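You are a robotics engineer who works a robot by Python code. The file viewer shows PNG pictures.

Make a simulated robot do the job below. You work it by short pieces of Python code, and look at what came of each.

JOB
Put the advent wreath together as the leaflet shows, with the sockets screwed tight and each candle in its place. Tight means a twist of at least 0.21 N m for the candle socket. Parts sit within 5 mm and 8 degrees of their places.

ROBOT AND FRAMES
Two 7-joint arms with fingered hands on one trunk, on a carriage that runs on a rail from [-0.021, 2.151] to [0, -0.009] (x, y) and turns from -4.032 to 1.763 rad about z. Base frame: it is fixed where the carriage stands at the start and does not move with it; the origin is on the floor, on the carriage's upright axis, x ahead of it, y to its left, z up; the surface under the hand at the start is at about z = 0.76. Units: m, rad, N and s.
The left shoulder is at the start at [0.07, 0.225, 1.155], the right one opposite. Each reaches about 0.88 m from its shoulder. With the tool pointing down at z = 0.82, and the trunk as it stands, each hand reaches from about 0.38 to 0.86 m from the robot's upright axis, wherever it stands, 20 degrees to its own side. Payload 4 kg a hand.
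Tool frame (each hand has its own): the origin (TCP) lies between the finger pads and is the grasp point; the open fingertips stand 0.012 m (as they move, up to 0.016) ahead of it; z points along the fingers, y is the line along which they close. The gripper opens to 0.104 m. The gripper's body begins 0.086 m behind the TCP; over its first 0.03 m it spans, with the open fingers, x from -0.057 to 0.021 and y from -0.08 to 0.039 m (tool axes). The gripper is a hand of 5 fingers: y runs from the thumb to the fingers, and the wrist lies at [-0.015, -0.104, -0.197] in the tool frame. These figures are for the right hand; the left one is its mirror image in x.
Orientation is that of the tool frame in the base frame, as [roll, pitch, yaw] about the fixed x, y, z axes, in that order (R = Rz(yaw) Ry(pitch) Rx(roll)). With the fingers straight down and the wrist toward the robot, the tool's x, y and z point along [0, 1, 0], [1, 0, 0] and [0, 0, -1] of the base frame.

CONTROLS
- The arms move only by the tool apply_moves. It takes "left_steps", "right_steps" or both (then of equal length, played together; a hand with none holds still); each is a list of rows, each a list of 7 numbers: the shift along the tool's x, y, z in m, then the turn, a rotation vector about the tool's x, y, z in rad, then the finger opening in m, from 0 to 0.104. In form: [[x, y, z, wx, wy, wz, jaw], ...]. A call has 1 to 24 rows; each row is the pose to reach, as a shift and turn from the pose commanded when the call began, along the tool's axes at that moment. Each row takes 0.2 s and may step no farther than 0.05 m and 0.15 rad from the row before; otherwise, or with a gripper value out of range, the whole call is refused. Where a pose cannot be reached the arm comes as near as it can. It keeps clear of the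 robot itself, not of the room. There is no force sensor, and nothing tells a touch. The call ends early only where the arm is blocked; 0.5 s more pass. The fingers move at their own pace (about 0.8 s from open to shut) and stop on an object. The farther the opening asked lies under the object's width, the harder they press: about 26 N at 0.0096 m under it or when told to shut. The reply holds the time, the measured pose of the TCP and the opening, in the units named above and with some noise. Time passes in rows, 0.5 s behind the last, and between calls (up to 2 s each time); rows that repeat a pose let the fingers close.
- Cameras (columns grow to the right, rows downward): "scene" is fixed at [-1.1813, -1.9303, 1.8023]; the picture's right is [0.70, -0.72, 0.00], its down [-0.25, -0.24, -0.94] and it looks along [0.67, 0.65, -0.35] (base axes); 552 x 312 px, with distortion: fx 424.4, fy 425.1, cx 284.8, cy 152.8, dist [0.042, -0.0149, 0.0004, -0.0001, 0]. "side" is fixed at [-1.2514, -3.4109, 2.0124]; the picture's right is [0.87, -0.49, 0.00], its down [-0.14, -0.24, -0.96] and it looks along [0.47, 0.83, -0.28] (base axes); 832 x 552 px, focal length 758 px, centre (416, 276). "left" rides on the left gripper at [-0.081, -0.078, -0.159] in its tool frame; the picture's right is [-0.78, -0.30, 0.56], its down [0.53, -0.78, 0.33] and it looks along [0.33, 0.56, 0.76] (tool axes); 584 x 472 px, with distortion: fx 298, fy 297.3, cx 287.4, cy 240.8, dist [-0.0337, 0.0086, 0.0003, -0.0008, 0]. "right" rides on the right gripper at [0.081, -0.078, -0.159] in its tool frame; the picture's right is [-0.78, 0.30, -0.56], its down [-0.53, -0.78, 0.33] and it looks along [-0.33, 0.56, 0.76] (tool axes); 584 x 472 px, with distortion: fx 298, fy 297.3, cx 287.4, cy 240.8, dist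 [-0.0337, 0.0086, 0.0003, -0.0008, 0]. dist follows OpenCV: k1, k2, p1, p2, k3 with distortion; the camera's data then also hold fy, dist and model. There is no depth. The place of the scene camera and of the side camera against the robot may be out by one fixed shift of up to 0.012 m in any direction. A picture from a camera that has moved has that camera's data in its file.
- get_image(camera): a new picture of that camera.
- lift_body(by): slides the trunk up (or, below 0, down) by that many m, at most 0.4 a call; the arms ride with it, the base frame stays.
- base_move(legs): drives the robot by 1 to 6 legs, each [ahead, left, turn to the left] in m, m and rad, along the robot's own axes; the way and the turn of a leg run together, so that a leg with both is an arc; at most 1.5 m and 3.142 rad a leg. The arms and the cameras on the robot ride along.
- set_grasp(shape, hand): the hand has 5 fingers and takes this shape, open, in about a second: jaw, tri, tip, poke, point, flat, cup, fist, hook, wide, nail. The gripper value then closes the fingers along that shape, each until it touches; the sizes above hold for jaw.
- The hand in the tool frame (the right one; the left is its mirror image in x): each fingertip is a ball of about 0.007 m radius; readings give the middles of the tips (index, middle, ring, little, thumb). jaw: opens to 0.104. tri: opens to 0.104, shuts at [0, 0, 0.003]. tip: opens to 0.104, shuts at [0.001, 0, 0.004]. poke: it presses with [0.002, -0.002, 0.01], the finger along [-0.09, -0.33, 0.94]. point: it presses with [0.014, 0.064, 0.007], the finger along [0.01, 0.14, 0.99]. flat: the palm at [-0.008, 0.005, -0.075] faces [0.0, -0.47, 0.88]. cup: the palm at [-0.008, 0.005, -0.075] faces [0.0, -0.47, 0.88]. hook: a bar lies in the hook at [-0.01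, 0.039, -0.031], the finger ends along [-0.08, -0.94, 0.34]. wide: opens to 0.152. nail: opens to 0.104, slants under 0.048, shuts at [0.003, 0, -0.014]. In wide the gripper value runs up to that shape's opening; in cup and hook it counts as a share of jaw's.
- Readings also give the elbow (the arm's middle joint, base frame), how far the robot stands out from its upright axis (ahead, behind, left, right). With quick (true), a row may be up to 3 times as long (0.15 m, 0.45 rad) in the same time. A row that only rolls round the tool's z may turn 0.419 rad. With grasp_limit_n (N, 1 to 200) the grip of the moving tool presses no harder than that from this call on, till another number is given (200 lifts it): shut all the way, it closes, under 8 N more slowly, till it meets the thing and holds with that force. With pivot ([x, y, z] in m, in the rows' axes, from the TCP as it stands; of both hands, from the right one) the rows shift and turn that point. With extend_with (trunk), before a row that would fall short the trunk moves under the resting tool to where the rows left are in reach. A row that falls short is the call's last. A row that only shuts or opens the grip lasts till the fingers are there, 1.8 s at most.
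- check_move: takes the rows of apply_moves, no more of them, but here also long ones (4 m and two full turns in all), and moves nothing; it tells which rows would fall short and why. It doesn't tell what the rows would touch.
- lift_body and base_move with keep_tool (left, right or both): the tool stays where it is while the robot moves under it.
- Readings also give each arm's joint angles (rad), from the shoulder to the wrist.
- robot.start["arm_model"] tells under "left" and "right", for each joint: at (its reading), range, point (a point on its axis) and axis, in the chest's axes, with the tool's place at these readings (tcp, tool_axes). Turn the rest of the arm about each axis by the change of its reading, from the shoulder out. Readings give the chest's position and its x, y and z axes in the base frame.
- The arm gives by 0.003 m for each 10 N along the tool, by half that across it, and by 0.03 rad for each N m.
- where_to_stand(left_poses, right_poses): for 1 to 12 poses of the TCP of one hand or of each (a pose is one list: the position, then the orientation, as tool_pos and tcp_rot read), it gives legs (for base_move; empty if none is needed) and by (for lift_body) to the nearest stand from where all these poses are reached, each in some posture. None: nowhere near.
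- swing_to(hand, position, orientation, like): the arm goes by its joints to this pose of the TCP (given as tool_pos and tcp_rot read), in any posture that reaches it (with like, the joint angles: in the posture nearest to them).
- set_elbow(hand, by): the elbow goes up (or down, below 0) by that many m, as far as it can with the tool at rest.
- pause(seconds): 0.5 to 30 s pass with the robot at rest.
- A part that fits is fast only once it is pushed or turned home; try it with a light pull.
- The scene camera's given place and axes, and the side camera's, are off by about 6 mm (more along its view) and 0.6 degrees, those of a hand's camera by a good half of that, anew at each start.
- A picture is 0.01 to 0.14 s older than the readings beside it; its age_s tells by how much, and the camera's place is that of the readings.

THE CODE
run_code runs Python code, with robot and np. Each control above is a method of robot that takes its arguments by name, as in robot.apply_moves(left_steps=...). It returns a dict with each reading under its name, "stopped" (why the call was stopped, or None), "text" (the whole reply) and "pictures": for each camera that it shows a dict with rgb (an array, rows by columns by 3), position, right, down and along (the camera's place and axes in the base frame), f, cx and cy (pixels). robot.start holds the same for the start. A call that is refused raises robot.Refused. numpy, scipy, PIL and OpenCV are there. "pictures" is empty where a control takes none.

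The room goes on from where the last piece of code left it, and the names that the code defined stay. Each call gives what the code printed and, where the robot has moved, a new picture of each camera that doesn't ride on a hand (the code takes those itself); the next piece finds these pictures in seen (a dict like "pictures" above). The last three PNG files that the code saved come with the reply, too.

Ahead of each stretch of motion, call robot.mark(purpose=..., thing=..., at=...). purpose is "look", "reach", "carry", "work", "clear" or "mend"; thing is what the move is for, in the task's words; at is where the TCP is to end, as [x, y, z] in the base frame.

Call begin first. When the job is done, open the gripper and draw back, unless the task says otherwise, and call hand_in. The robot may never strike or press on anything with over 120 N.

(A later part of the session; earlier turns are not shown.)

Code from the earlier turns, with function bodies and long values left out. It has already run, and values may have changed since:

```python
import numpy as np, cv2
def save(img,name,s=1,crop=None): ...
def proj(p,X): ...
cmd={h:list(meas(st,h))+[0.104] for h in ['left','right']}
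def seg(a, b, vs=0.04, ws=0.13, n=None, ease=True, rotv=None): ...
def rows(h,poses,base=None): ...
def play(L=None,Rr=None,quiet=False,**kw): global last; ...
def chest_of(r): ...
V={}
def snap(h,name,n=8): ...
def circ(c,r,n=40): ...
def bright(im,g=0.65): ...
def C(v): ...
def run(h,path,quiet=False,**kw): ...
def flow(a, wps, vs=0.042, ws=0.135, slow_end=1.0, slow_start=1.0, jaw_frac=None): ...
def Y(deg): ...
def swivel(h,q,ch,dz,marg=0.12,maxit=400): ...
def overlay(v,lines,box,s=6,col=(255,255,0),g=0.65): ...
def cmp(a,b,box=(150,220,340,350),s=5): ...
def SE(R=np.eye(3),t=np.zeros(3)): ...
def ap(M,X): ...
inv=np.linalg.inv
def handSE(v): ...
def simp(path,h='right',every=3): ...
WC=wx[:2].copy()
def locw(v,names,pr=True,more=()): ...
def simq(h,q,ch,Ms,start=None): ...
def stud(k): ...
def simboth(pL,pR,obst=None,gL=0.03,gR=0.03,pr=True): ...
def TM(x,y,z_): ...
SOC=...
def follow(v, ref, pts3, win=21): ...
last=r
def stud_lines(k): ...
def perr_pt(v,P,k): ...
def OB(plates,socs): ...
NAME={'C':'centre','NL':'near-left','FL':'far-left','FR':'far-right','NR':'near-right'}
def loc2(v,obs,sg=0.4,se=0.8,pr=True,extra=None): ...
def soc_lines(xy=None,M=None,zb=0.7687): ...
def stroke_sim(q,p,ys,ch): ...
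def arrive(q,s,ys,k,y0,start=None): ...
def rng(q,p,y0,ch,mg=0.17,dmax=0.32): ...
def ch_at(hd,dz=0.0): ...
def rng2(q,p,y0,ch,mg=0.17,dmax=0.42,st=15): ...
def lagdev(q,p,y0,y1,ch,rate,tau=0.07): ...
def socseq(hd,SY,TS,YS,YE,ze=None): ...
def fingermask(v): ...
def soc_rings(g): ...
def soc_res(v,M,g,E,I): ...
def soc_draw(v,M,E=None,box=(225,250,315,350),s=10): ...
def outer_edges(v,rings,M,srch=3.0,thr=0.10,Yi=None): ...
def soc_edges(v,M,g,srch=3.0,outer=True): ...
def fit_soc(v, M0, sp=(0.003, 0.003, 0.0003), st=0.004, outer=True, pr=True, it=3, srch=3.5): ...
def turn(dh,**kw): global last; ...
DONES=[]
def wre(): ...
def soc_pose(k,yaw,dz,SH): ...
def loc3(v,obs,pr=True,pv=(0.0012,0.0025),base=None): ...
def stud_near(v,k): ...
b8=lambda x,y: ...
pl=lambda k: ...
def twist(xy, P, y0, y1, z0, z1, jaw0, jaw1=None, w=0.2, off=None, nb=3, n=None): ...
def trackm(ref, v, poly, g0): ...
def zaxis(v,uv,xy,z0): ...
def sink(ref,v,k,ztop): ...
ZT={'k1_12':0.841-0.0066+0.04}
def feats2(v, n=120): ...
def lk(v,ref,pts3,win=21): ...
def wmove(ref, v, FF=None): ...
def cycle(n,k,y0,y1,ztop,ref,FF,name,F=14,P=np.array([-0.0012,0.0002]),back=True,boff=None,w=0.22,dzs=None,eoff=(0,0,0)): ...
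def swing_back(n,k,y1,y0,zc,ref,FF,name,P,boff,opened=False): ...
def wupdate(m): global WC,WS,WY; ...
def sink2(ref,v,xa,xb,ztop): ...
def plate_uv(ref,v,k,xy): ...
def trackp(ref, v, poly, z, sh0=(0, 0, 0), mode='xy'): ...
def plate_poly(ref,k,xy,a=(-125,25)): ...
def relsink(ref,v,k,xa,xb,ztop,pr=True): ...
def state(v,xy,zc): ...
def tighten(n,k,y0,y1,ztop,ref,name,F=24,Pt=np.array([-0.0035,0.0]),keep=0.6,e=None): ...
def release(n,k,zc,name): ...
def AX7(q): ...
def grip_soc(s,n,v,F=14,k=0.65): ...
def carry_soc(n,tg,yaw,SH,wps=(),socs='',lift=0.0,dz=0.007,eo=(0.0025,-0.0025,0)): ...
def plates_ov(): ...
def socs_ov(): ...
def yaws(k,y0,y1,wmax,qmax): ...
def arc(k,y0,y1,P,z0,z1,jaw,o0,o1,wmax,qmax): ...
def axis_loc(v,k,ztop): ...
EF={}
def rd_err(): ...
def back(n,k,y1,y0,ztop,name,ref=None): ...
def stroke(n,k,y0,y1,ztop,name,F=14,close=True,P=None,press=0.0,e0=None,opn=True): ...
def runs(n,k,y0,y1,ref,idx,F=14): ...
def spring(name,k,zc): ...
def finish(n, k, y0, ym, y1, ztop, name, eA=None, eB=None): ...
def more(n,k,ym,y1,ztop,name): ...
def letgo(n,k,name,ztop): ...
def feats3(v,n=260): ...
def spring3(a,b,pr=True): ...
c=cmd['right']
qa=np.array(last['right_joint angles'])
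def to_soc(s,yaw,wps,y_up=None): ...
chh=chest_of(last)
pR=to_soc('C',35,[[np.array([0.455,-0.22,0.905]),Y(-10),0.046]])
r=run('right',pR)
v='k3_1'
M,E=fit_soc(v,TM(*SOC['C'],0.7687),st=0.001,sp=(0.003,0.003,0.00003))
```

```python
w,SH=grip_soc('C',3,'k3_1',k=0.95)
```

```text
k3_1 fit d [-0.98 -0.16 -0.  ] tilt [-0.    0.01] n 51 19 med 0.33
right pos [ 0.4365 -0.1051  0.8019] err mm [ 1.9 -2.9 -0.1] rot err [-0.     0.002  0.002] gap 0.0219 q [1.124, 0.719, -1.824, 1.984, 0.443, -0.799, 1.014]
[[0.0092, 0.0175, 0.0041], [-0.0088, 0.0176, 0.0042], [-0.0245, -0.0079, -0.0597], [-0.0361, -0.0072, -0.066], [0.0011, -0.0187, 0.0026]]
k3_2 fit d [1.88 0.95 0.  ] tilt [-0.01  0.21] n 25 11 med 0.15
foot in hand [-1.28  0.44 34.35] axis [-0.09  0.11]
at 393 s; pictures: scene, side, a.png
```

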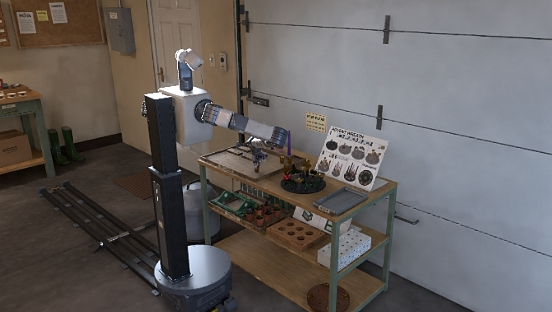

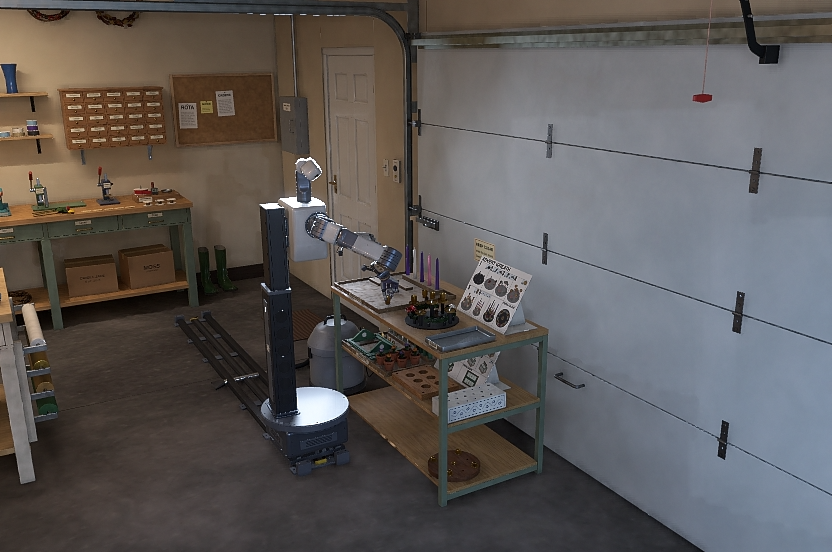

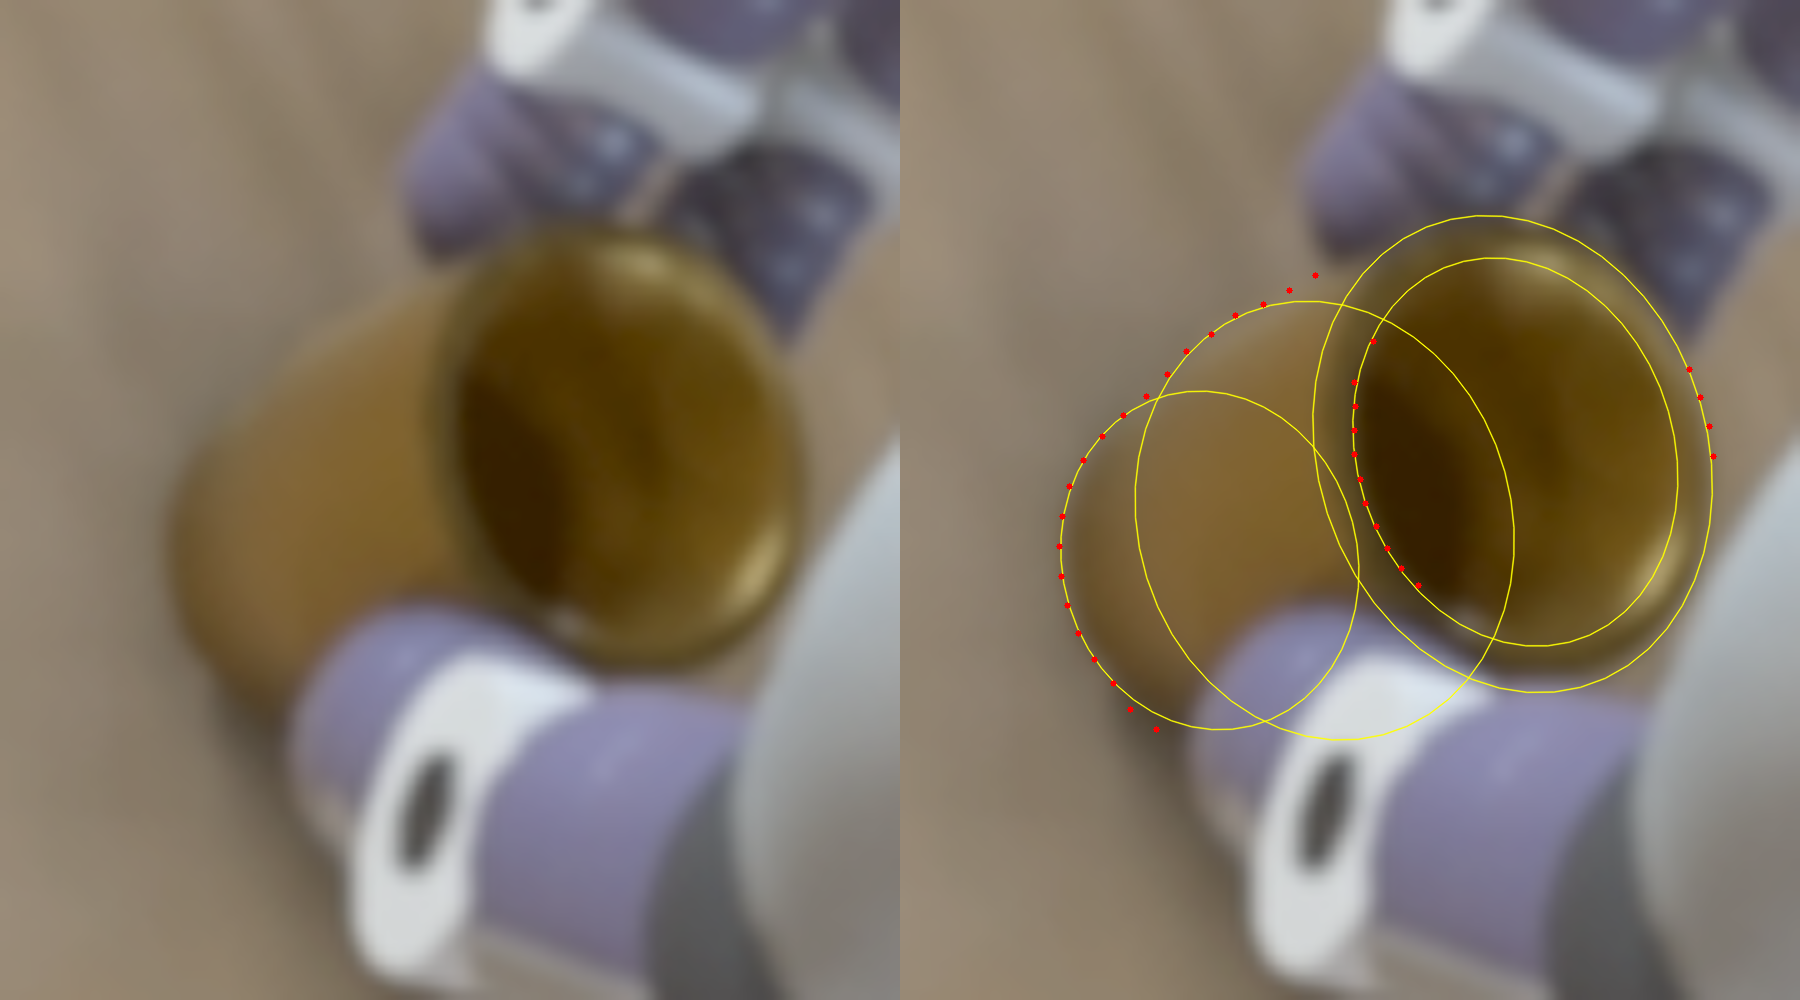

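```python
v=carry_soc(3,'NR',130,SH,[[np.array([0.415,-0.22,0.905]),Y(62),0.0],[np.array([0.402,-0.34,0.922]),Y(92),0.0]],'DE',lift=0.06,dz=0.008,eo=(0.003,-0.0035,0.001))
locw(v,[]);perr_pt(v,SH[:3,3],'NR')
save(overlay(v,plates_ov()+socs_ov()+sum([stud_lines(j)[:1] for j in NAME],[])+[circ([*WC,0.766],0.1327,80)],(0,0,584,472),3),'a.png')
save(np.hstack([overlay(v,[],(205,250,315,360),8),overlay(v,soc_lines(M=handSE(v)@SH)+stud_lines('NR')+plates_ov(),(205,250,315,360),8)]),'b.png')
```

```text
rows 20 arm-arm 0.340 (row 0) obst L 0.128 R 0.031 (row 19) ik err [0.0001 0.0003] marg [0.48 0.38] 
 qL [-0.22  1.21 -0.17  2.04 -0.17 -0.35 -0.04] qR [ 1.51  1.04 -2.    1.2   2.22 -1.55 -2.35] elbows [0.11 0.53 1.11] [ 0.21 -0.53  1.22]
[0.071 0.072 0.073 0.075 0.065 0.061 0.07  0.084 0.065 0.049 0.044 0.045 0.033 0.028 0.032 0.035 0.018 0.006 0.003 0.   ]
right pos [ 0.4233 -0.4705  0.884 ] err mm [ 1.8 -3.7  1.6] rot err [-0.003 -0.     0.004] gap 0.0219 q [1.508, 1.031, -1.976, 1.182, 2.21, -1.573, -2.353]
[[0.0086, 0.0161, 0.0042], [-0.0088, 0.0176, 0.0042], [-0.0243, -0.0049, -0.065], [-0.037, -0.0055, -0.071], [-0.0012, -0.0192, 0.003]] [0.2112, -0.5295, 1.216]
k3_5 offset from stud top (mm) [ 0.62 -3.13  8.65] tilt [-0.02 -0.19]
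k3_5 dv [ 0.32 -0.39  0.78  3.36  0.21  0.22] res [] edge 28 0.08
k3_5 offset from stud top (mm) [-0.35 -1.99  8.5 ] tilt [-0.16 -0.1 ]
at 398 s; pictures: scene, side, a.png, b.png
```

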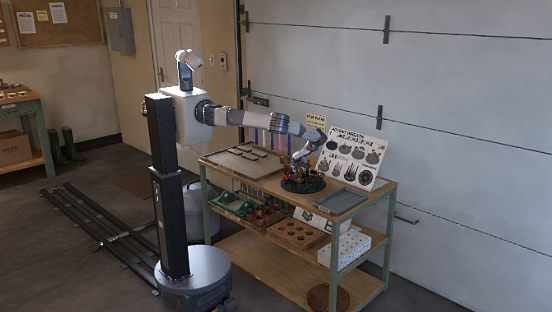

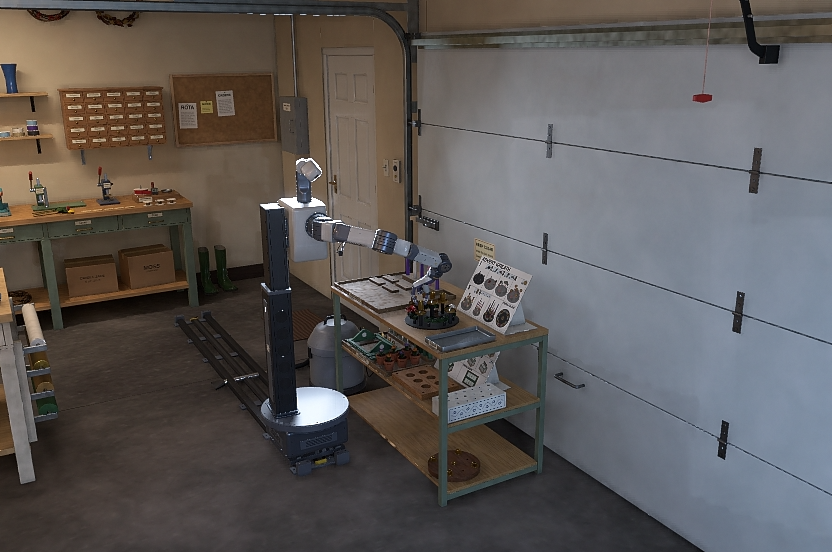

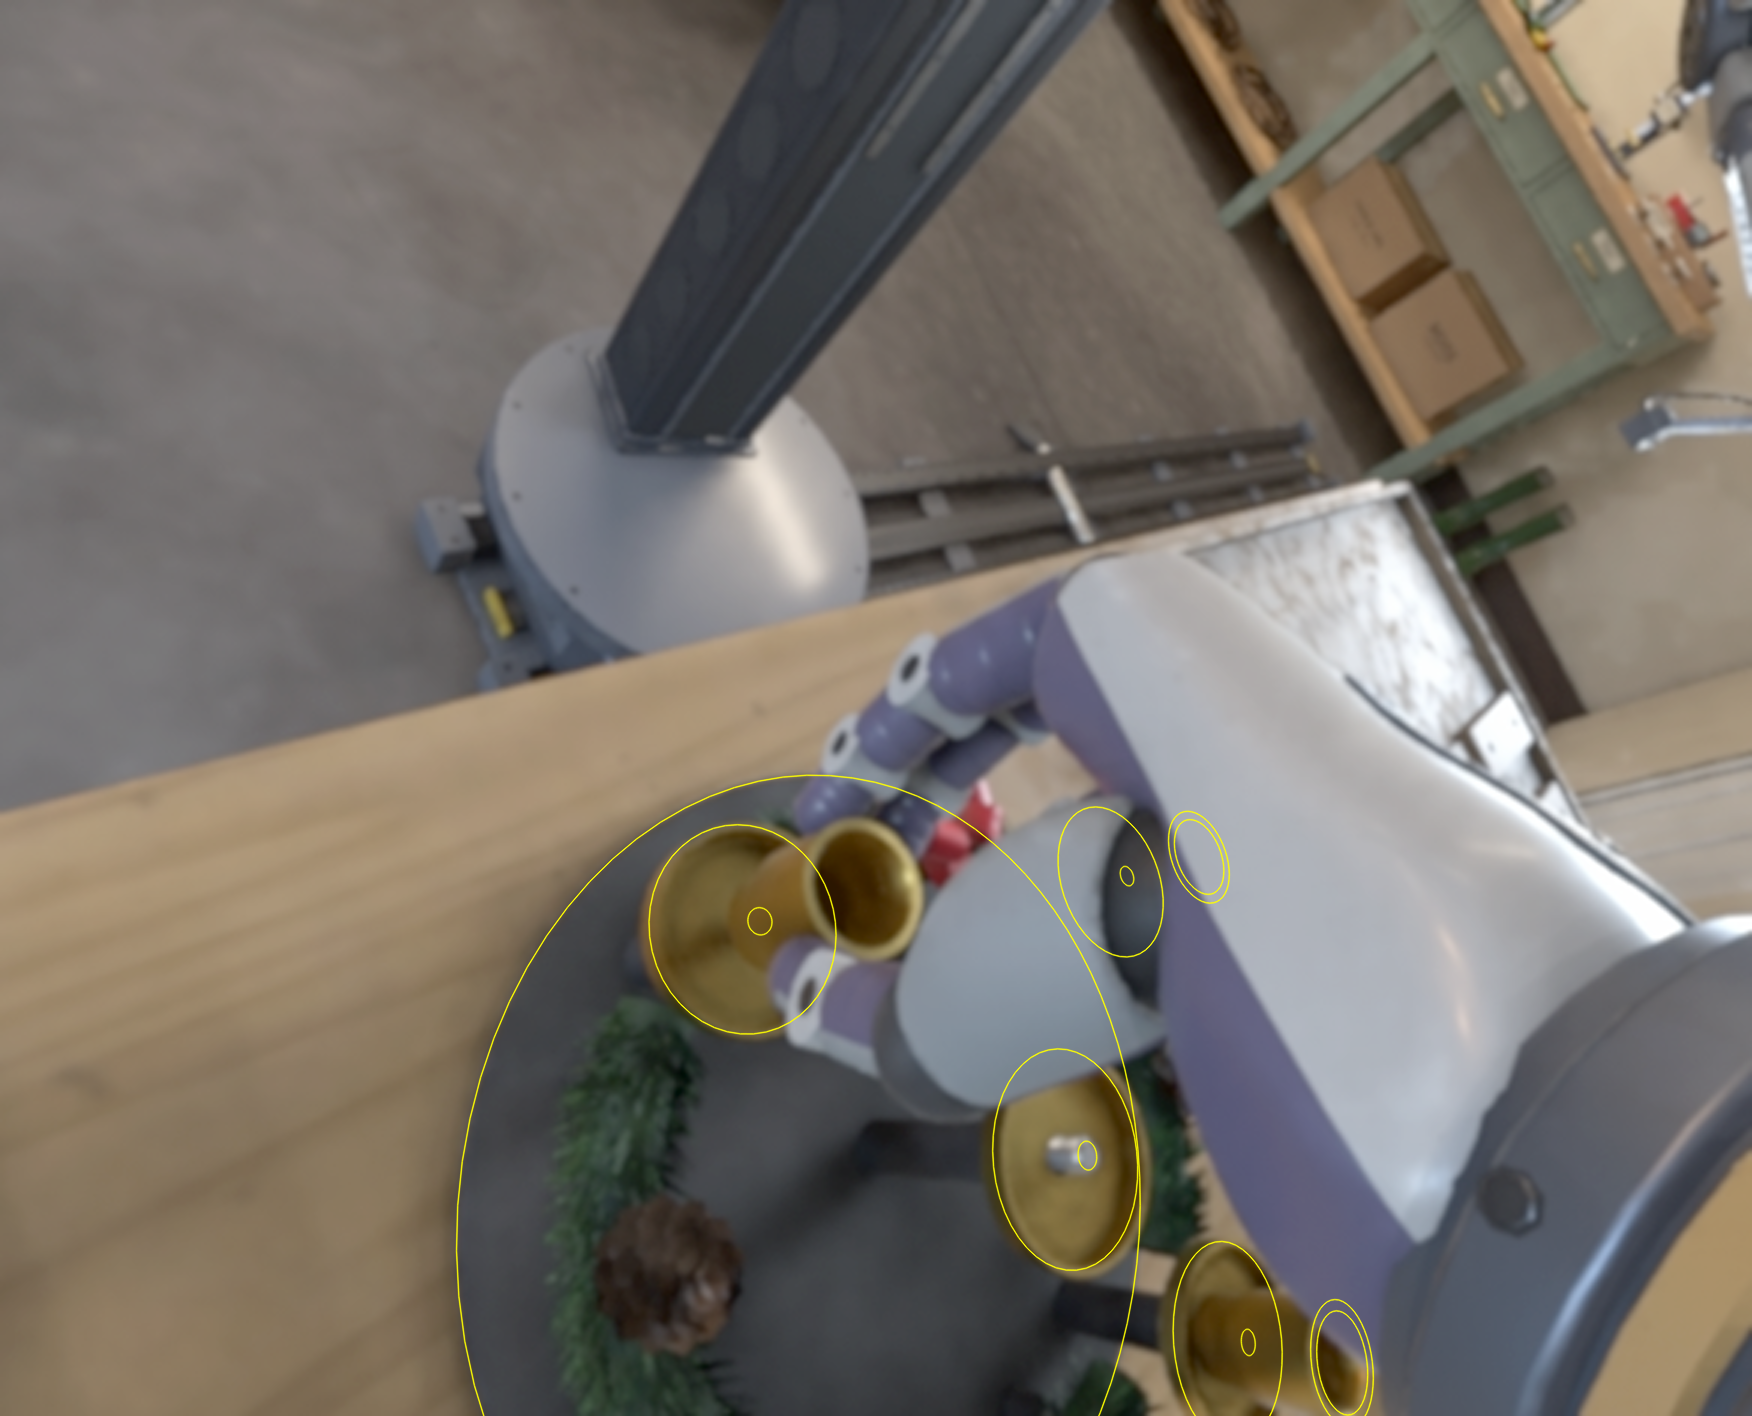

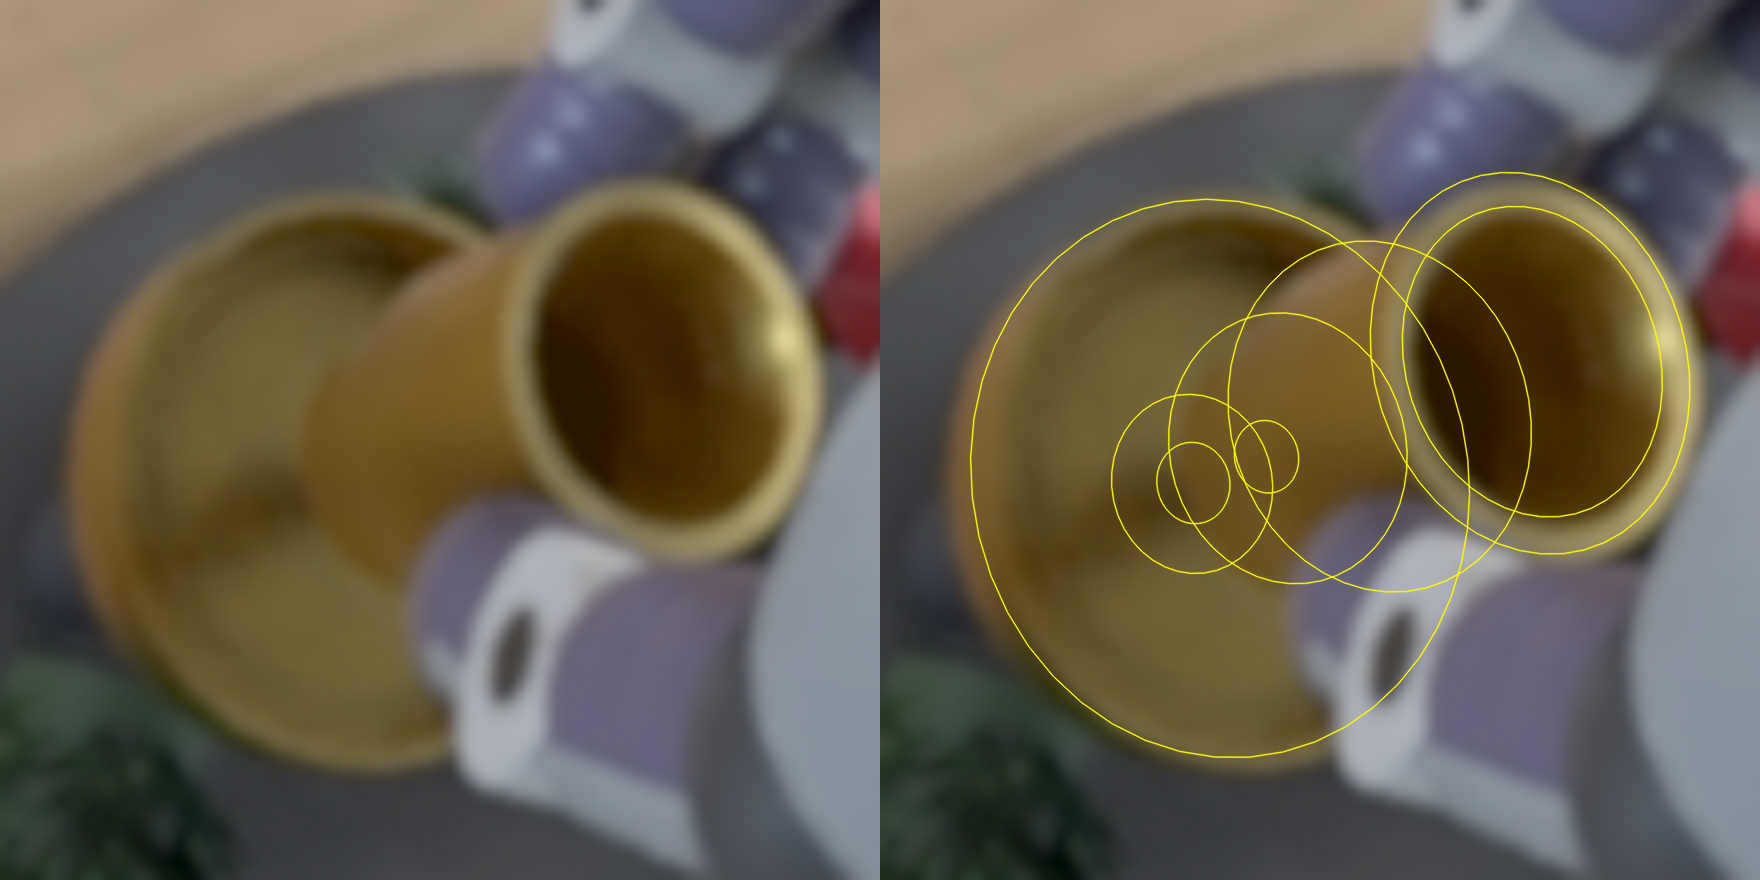

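```python
def refit(v,k,SH,d):
    X=stud(k)-[0,0,0.005];loc2(v,[(X,proj(C(v),X)[0]+d)],sg=0.2,se=1.0,pr=False)
    M,E=fit_soc(v,handSE(v)@SH,sp=(0.002,0.002,0.0001),st=0.002);S_=inv(handSE(v))@M;print('foot in hand',S_[:3,3]*1e3,np.degrees(S_[:2,2]));e=perr_pt(v,S_[:3,3],k)
    save(np.hstack([soc_draw(v,M,E,(205,250,315,360),8),overlay(v,soc_lines(M=M)+stud_lines(k)+plates_ov(),(205,250,315,360),8)]),'b.png');return S_,e
def lower(n,k,v,S_,e,dz=-0.0025):
    Fv=sum(feats2(v),[]);c=cmd['right'];g1=[c[0]+[-e[0],-e[1],-e[2]+0.002],c[1],0.0];g2=[g1[0]+[0,0,dz-0.002],c[1],0.0]
    robot.mark(purpose='carry',thing='candle socket %d onto the %s stud'%(n,NAME[k]),at=(stud(k)+[0,0,0.0275]).round(3).tolist())
    r=play(Rr=seg(c,g1,n=2,ease=False)+seg(g1,g2,n=2,ease=False))
    w='k%d_6'%n;snap('right',w,12);follow(w,v,Fv);e2=perr_pt(w,S_[:3,3],k);print(r['right_fingertips']);save(cmp(v,w,(205,230,335,360),6),'c.png');return w,e2,Fv
S_,e=refit(v,'NR',SH,(1.3,0.4))
if np.abs(e[:2]).max()<0.004: w,e2,Fv=lower(3,'NR',v,S_,e)
```

```text
k3_5 fit d [ 0.49 -1.    0.  ] tilt [-0.05  0.03] n 12 25 med 0.16
foot in hand [-2.3906  0.2365 34.3525] [-0.066   0.1717]
k3_5 offset from stud top (mm) [ 0.12 -1.39  7.17] tilt [ 0.07 -0.08]
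right pos [ 0.4246 -0.4695  0.8751] err mm [ 3.2 -4.1  2.4] rot err [-0.005  0.001  0.002] gap 0.0219 q [1.484, 1.019, -1.97, 1.168, 2.211, -1.559, -2.356]
k3_6 n 20 d [ 1.44  0.49 -0.29 -1.16 -0.71  3.93] med res 0.21
k3_6 offset from stud top (mm) [ 1.29  1.48 -1.94] tilt [-0.09 -0.09]
[[0.0086, 0.0161, 0.0042], [-0.0097, 0.018, 0.0041], [-0.0243, -0.0049, -0.065], [-0.037, -0.0055, -0.071], [0.0, -0.019, 0.0031]]
at 399 s; pictures: scene, side, b.png, c.png
```

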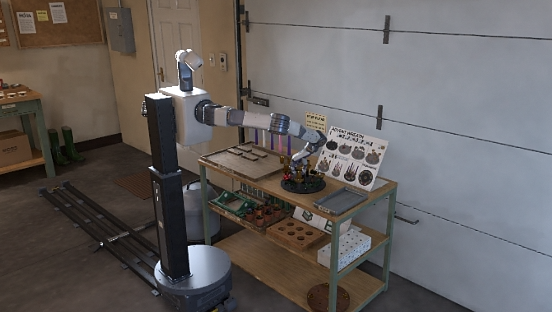

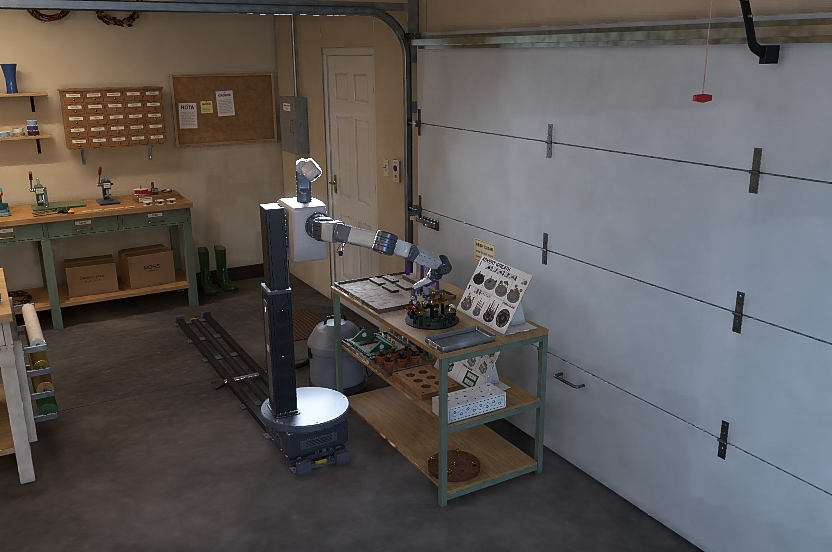

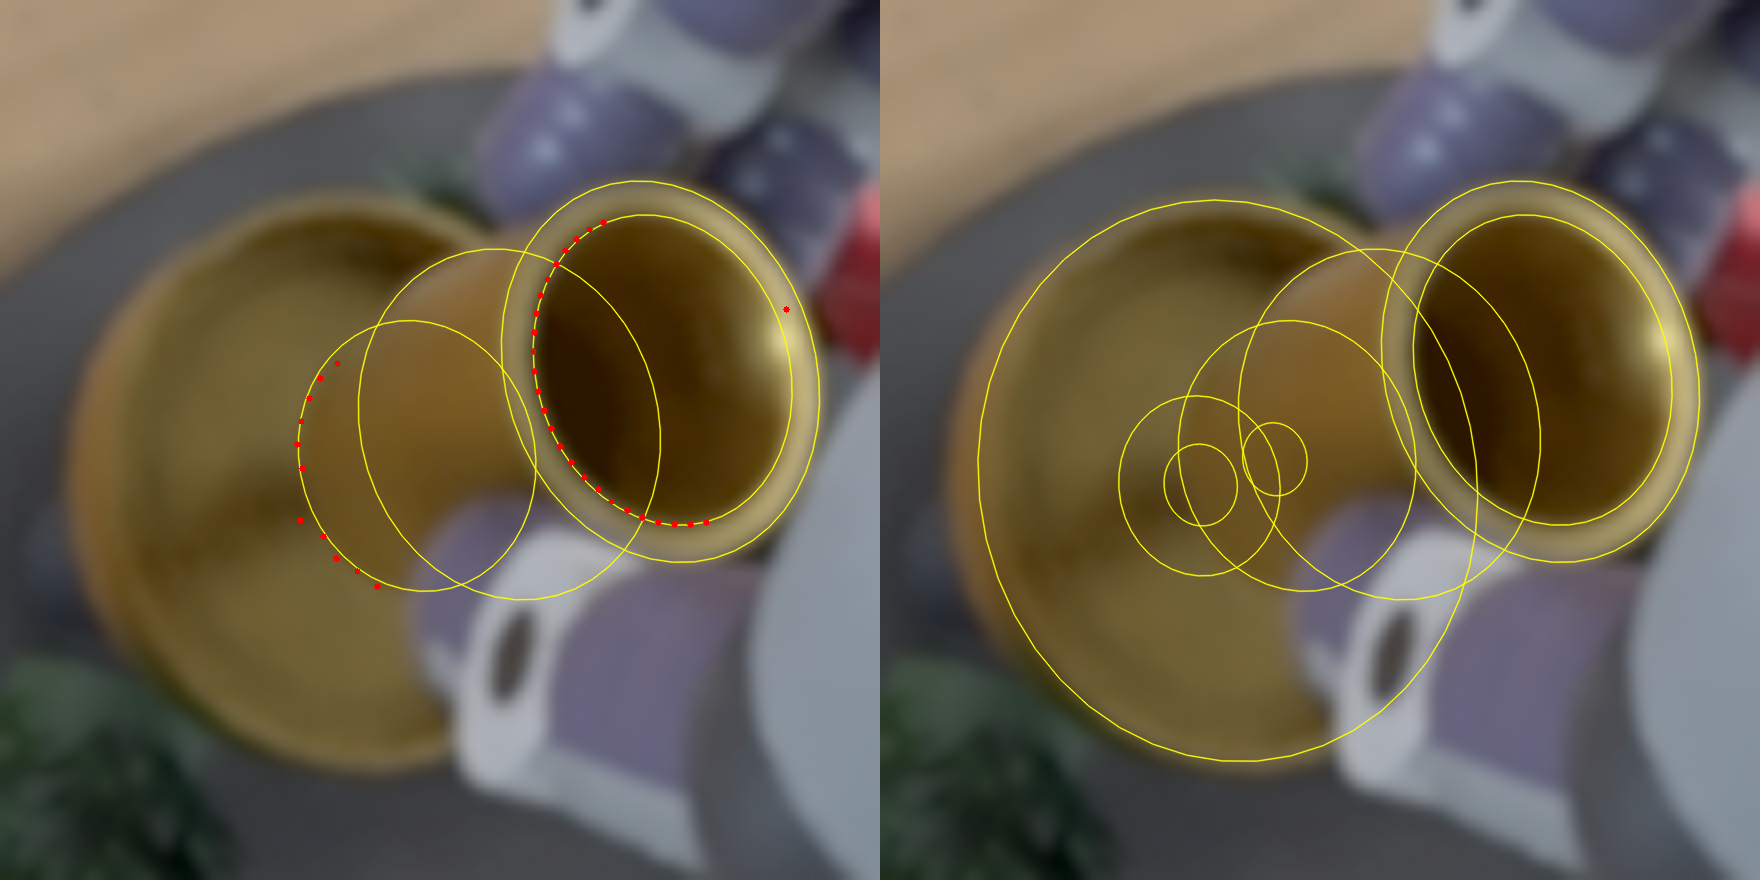

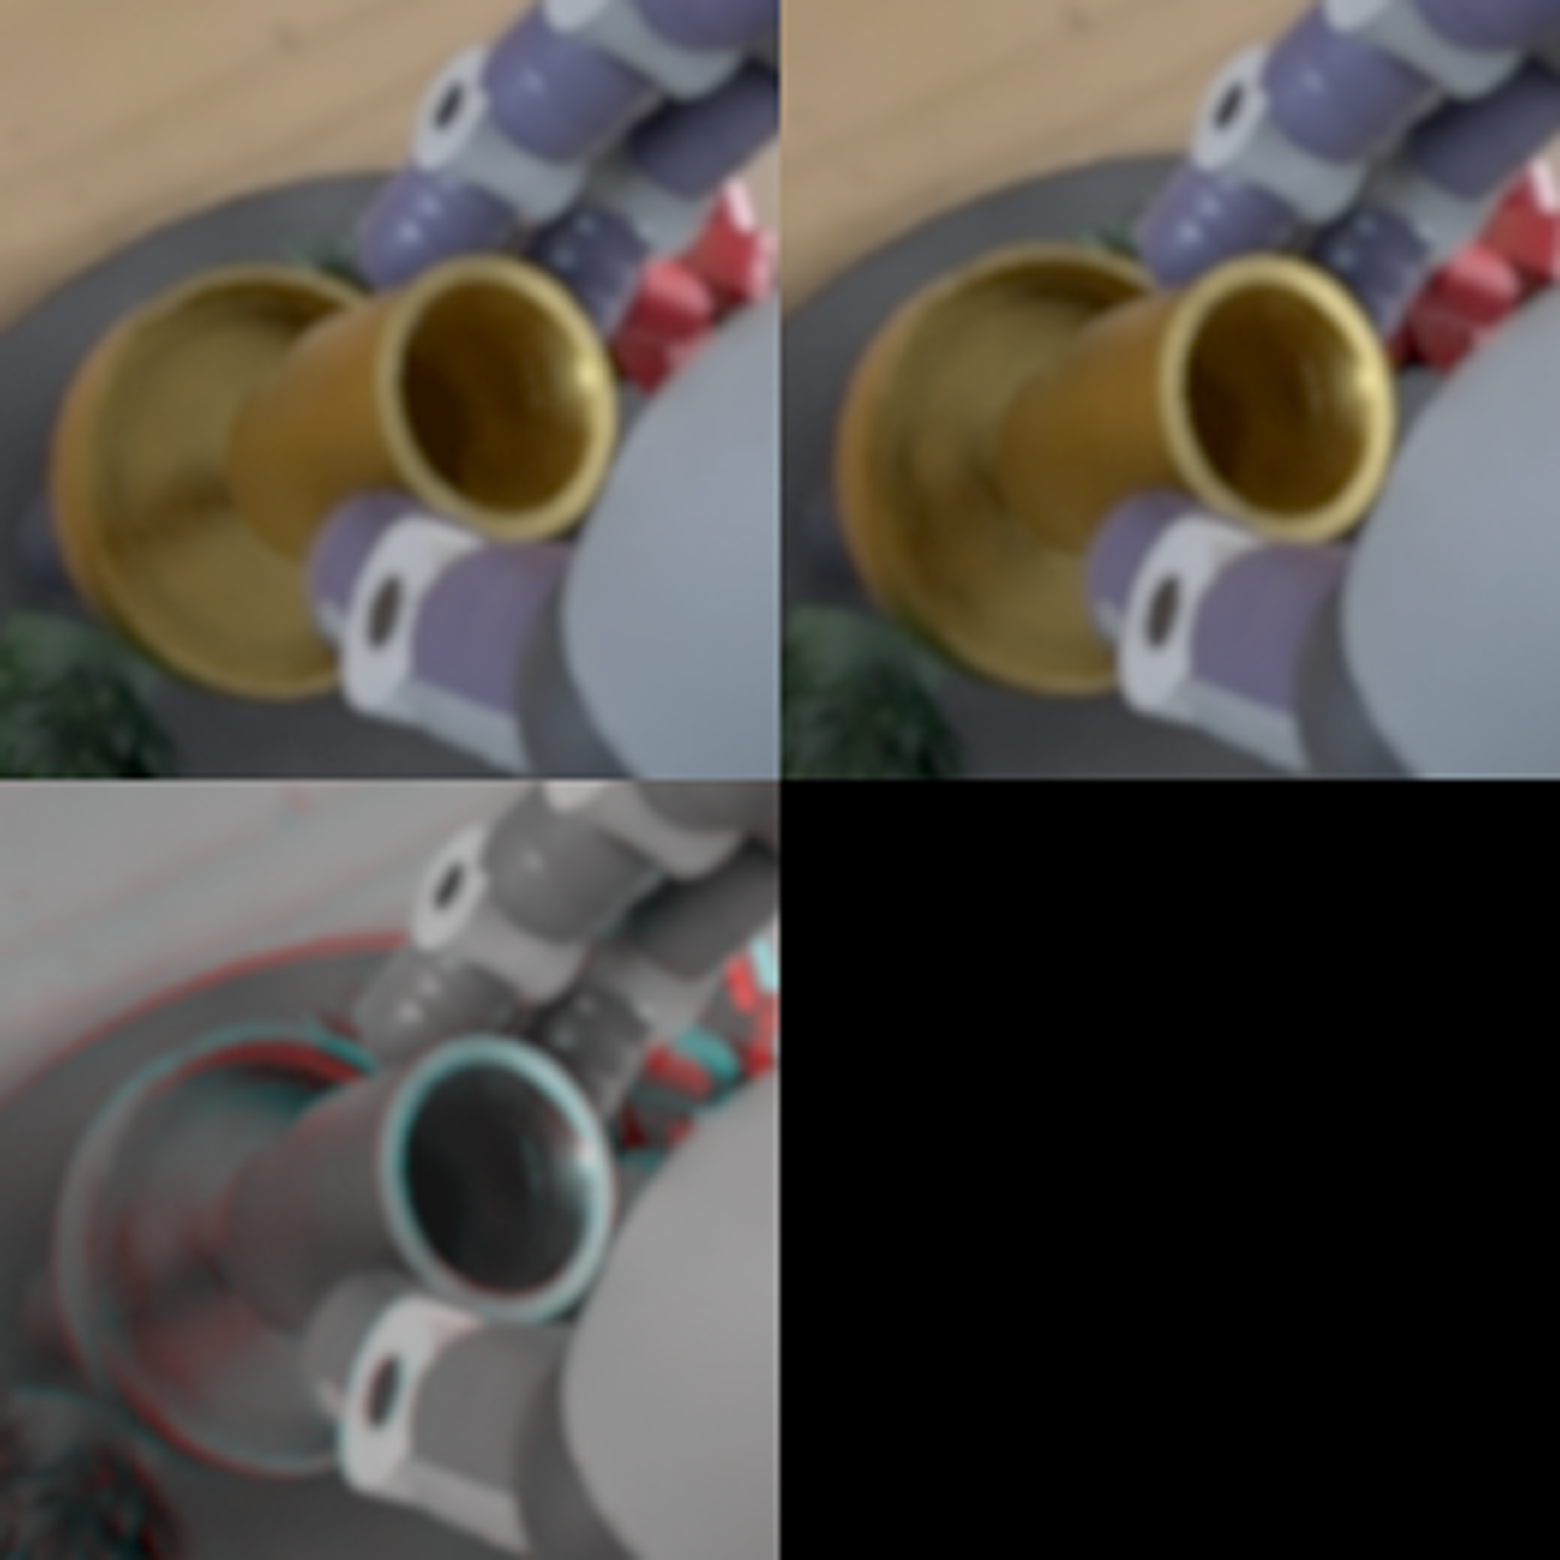

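```python
def slide(n,k,v,S_,e,Fv,g=0.8):
    c=cmd['right'];g1=[c[0]+[-g*e[0],-g*e[1],-0.0008],c[1],0.0];g2=[g1[0]+[0,0,-(e[2]+0.006)-0.0022],c[1],0.0]
    r=play(Rr=[g1]+seg(g1,g2,n=3,ease=False))
    w='k%d_7'%n;snap('right',w,12);follow(w,v,Fv);e2=perr_pt(w,S_[:3,3],k);print(r['right_fingertips'],np.round((handSE(w)[:3,3]-cmd['right'][0])*1e3,2))
    print('axis',ap(inv(handSE(w)),stud(k)+[0,0,0.02])*1e3);save(cmp(v,w,(205,230,335,360),6),'c.png');return w,e2
w,e3=slide(3,'NR','k3_6',S_,e2,Fv)
```

```text
right pos [ 0.4235 -0.4706  0.8678] err mm [ 3.1 -4.   2.2] rot err [-0.003  0.003  0.002] gap 0.0219 q [1.468, 1.014, -1.967, 1.155, 2.21, -1.553, -2.368]
k3_7 n 19 d [-0.39  0.92 -2.43  5.32  0.09  0.48] med res 0.2
k3_7 offset from stud top (mm) [-0.08  0.64 -7.07] tilt [-0.29 -0.05]
[[0.0086, 0.0161, 0.0042], [-0.0097, 0.018, 0.0041], [-0.0243, -0.0049, -0.065], [-0.037, -0.0055, -0.071], [0.0, -0.019, 0.0031]] [ 3.26 -3.6   2.67]
axis [-1.9211 -0.2407  7.2837]
at 401 s; pictures: scene, side, c.png
```

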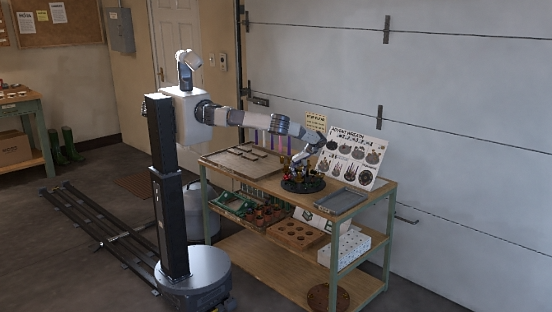

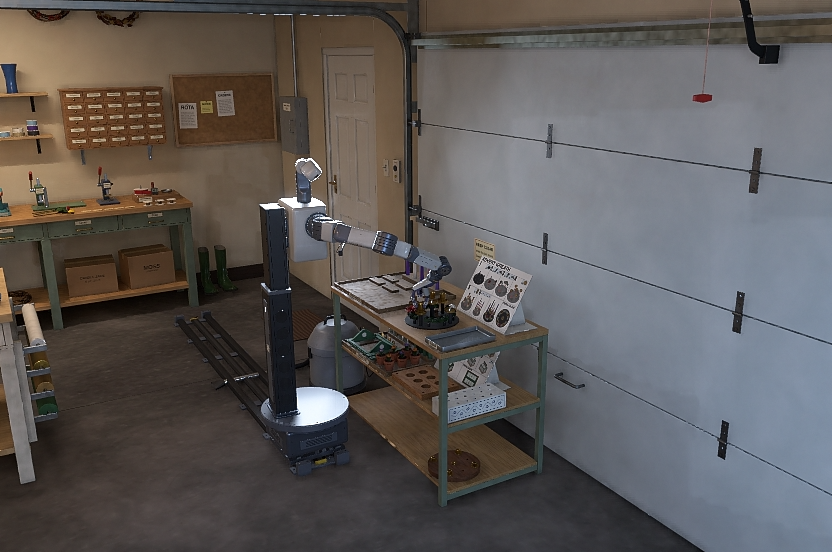

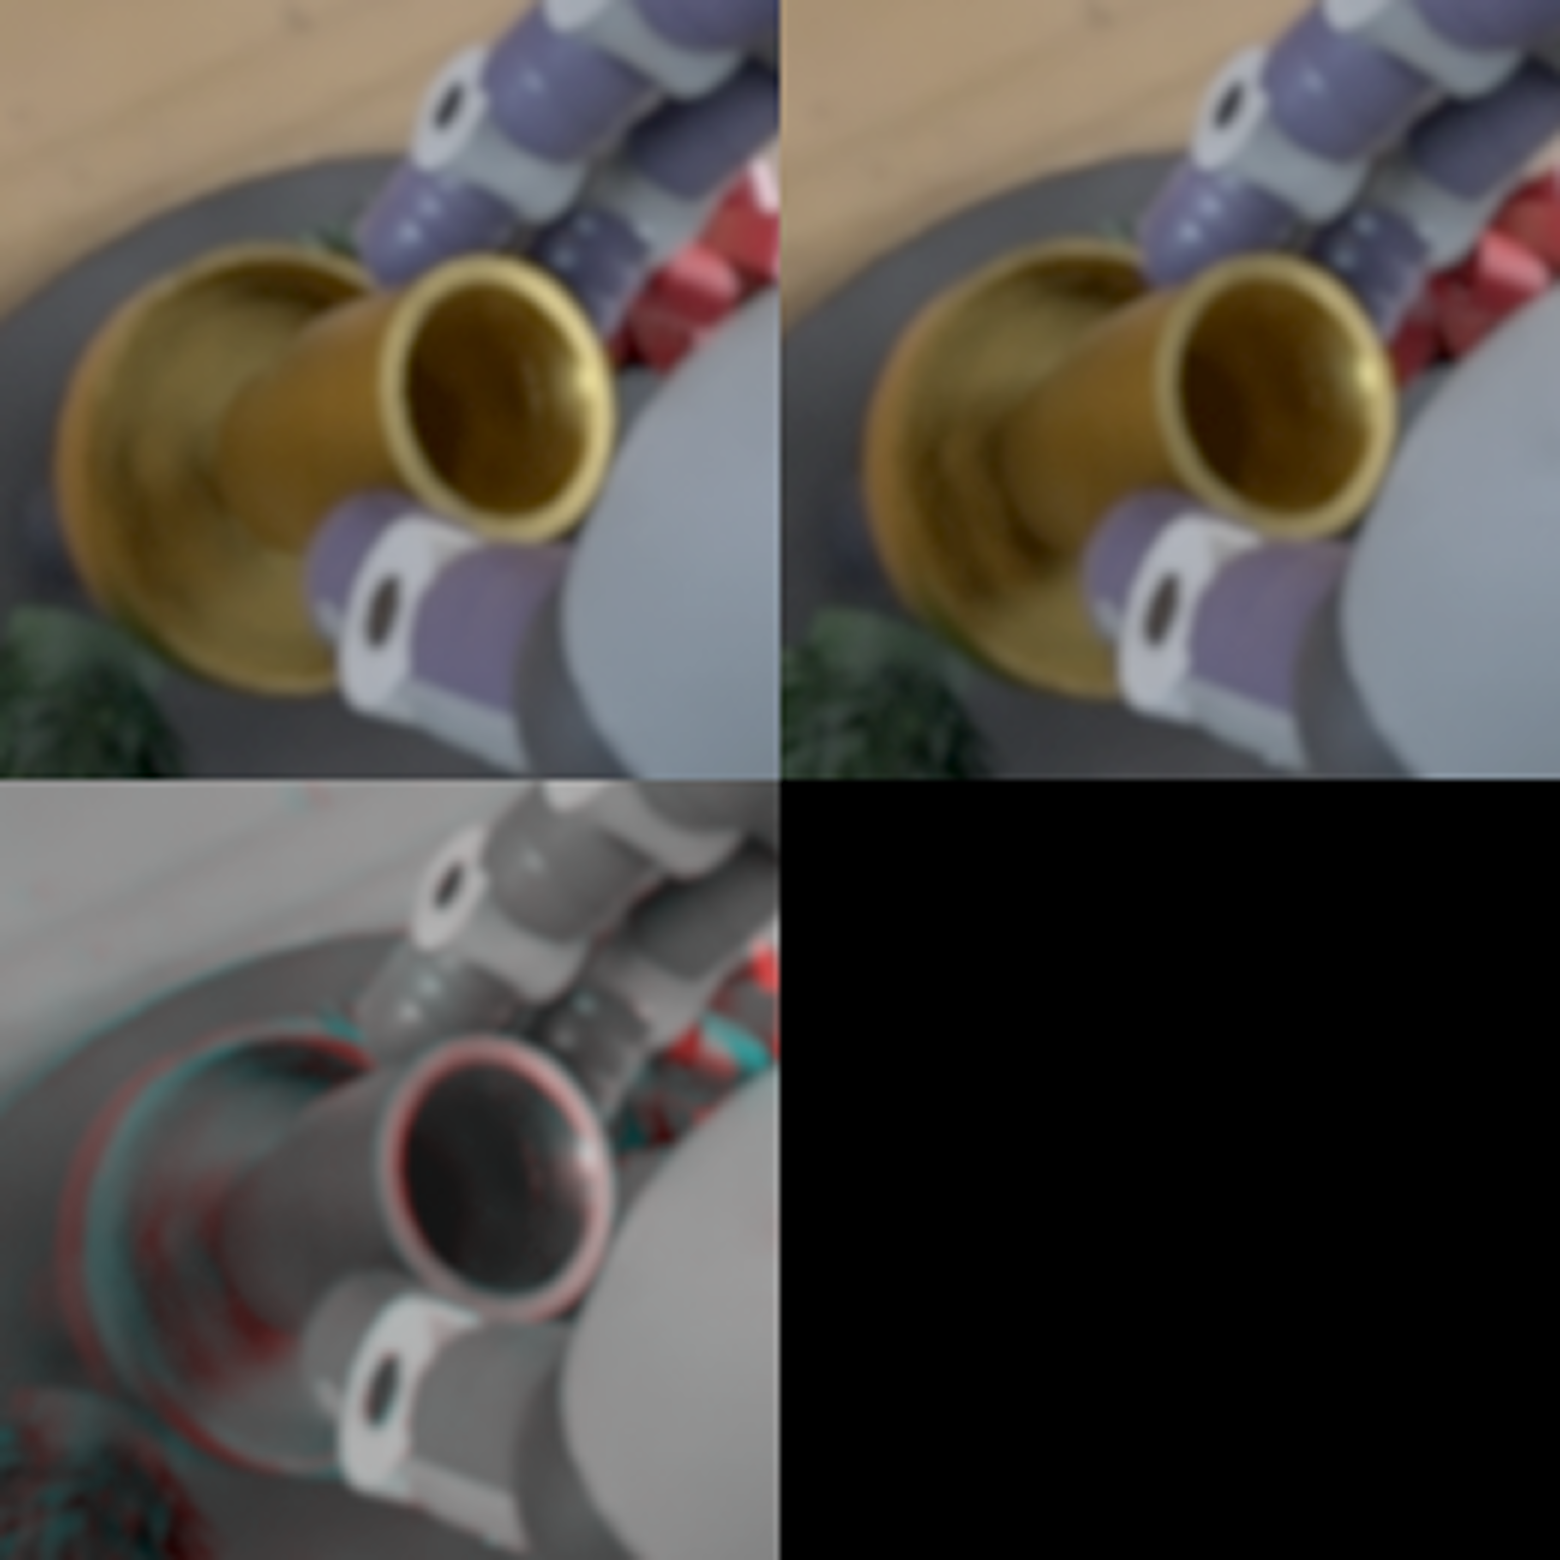

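```python
k='NR';ys,mg=yaws(k,130,-95,0.24,0.42);print(len(ys),mg,np.round(ys))
o=stroke_sim(np.array(last['right_joint angles']),stud(k)+[0,0,0.025],np.arange(130,-96,-5),chest_of(last));print('min |q6|',min(abs(x[1][5]) for x in o),np.round(o[-1][1],2))
e0=np.array([0.0032,-0.0038,0.0024]);EF[k,-95]=np.array([0.002,-0.0035,0.001])
tw=arc(k,130,-95,np.array([-0.002,0]),0.865,0.866,0.0,-e0,-EF[k,-95],0.24,0.42);print(robot.check_move(right_steps=rows('right',tw))['text'][:200]);simboth(None,tw,OB([],''))
EF.pop((k,-95))
```

```text
19 0.38188094387799887 [123. 110.  96.  83.  69.  56.  42.  30.  21.  13.   4.  -7. -21. -34. -48. -61. -75. -88. -95.]
min |q6| 0.40921860458635023 [ 1.43  1.09 -1.93  1.85  0.93 -1.62  2.46]
every row is in reach
right fingertips at the last pose, as now bent (base frame): [[0.435, -0.485, 0.862], [0.418, -0.486, 0.863], [0.404, -0.462, 0.931], [0.392, -0.461, 0.937], [0.43, -0.45, 0.863]
rows 19 arm-arm 0.340 (row 1) obst L 0.128 R 0.014 (row 3) ik err [0.0001 0.0002] marg [0.48 0.38] 
 qL [-0.21  1.21 -0.17  2.04 -0.17 -0.35 -0.04] qR [ 1.43  1.09 -1.92  1.85  0.93 -1.63  2.47] elbows [0.11 0.53 1.11] [ 0.19 -0.54  1.2 ]
at 401 s; pictures: scene, side
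```

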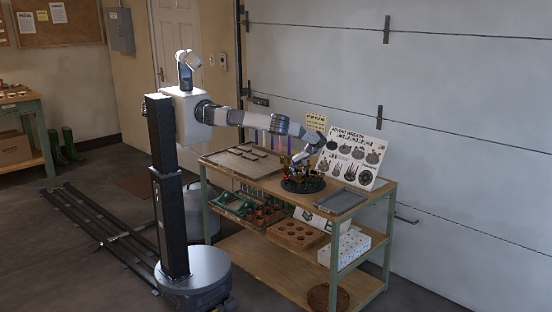

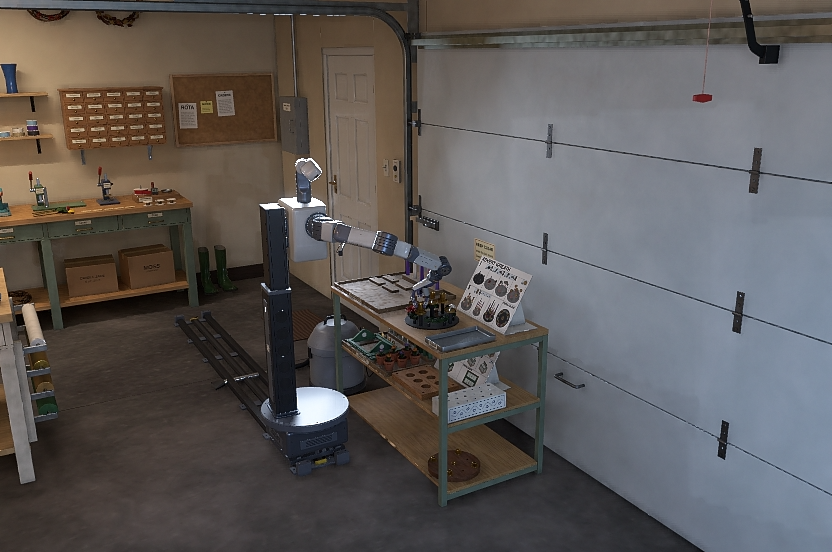

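```python
EF[k,145]=np.array([0.003,-0.004,0.002])
r=stroke(3,k,130,-105,0.875,'k3_8',close=False,P=np.array([-0.002,0.0]),press=0.003,e0=e0)
if not r['stopped']: back(3,k,-105,145,0.8742,'k3_8');ZT['k3_8']=0.8742
save(np.hstack([bright(V['k3_8a']['rgb']),bright(V['k3_8']['rgb'])]),'a.png')
```

```text
right pos [ 0.4276 -0.4689  0.8682] err mm [ 1.5 -2.2  3.1] rot err [ 0.001 -0.005  0.002] gap 0.0212 q [1.422, 1.056, -1.894, 1.782, 1.026, -1.684, 2.574]
rows 20 tips [[7.8, 15.9, 3.9], [-9.7, 18.0, 4.1], [-0.8, -18.8, 2.2]]
spring mrad [-0.2  0.7 -1.1] about hand axis -0.4 shift [ 2.2 -0.9 -0.1] free err [ 4.  -1.8  2.2] n 23
right pos [ 0.4233 -0.472   0.8678] err mm [ 2.5 -4.8  2.8] rot err [ 0.    -0.001 -0.001] gap 0.0439 q [1.429, 0.972, -1.909, 1.145, 2.08, -1.646, -2.539]
k3_8 camera shift [-2.78 -0.09 -0.  ] n 12 25
axis in hand [-3.03  0.14  0.19] err [ 2.8 -4.5  2.2] elbow [0.2268, -0.5198, 1.2024]
at 410 s; pictures: scene, side, b.png, a.png
```

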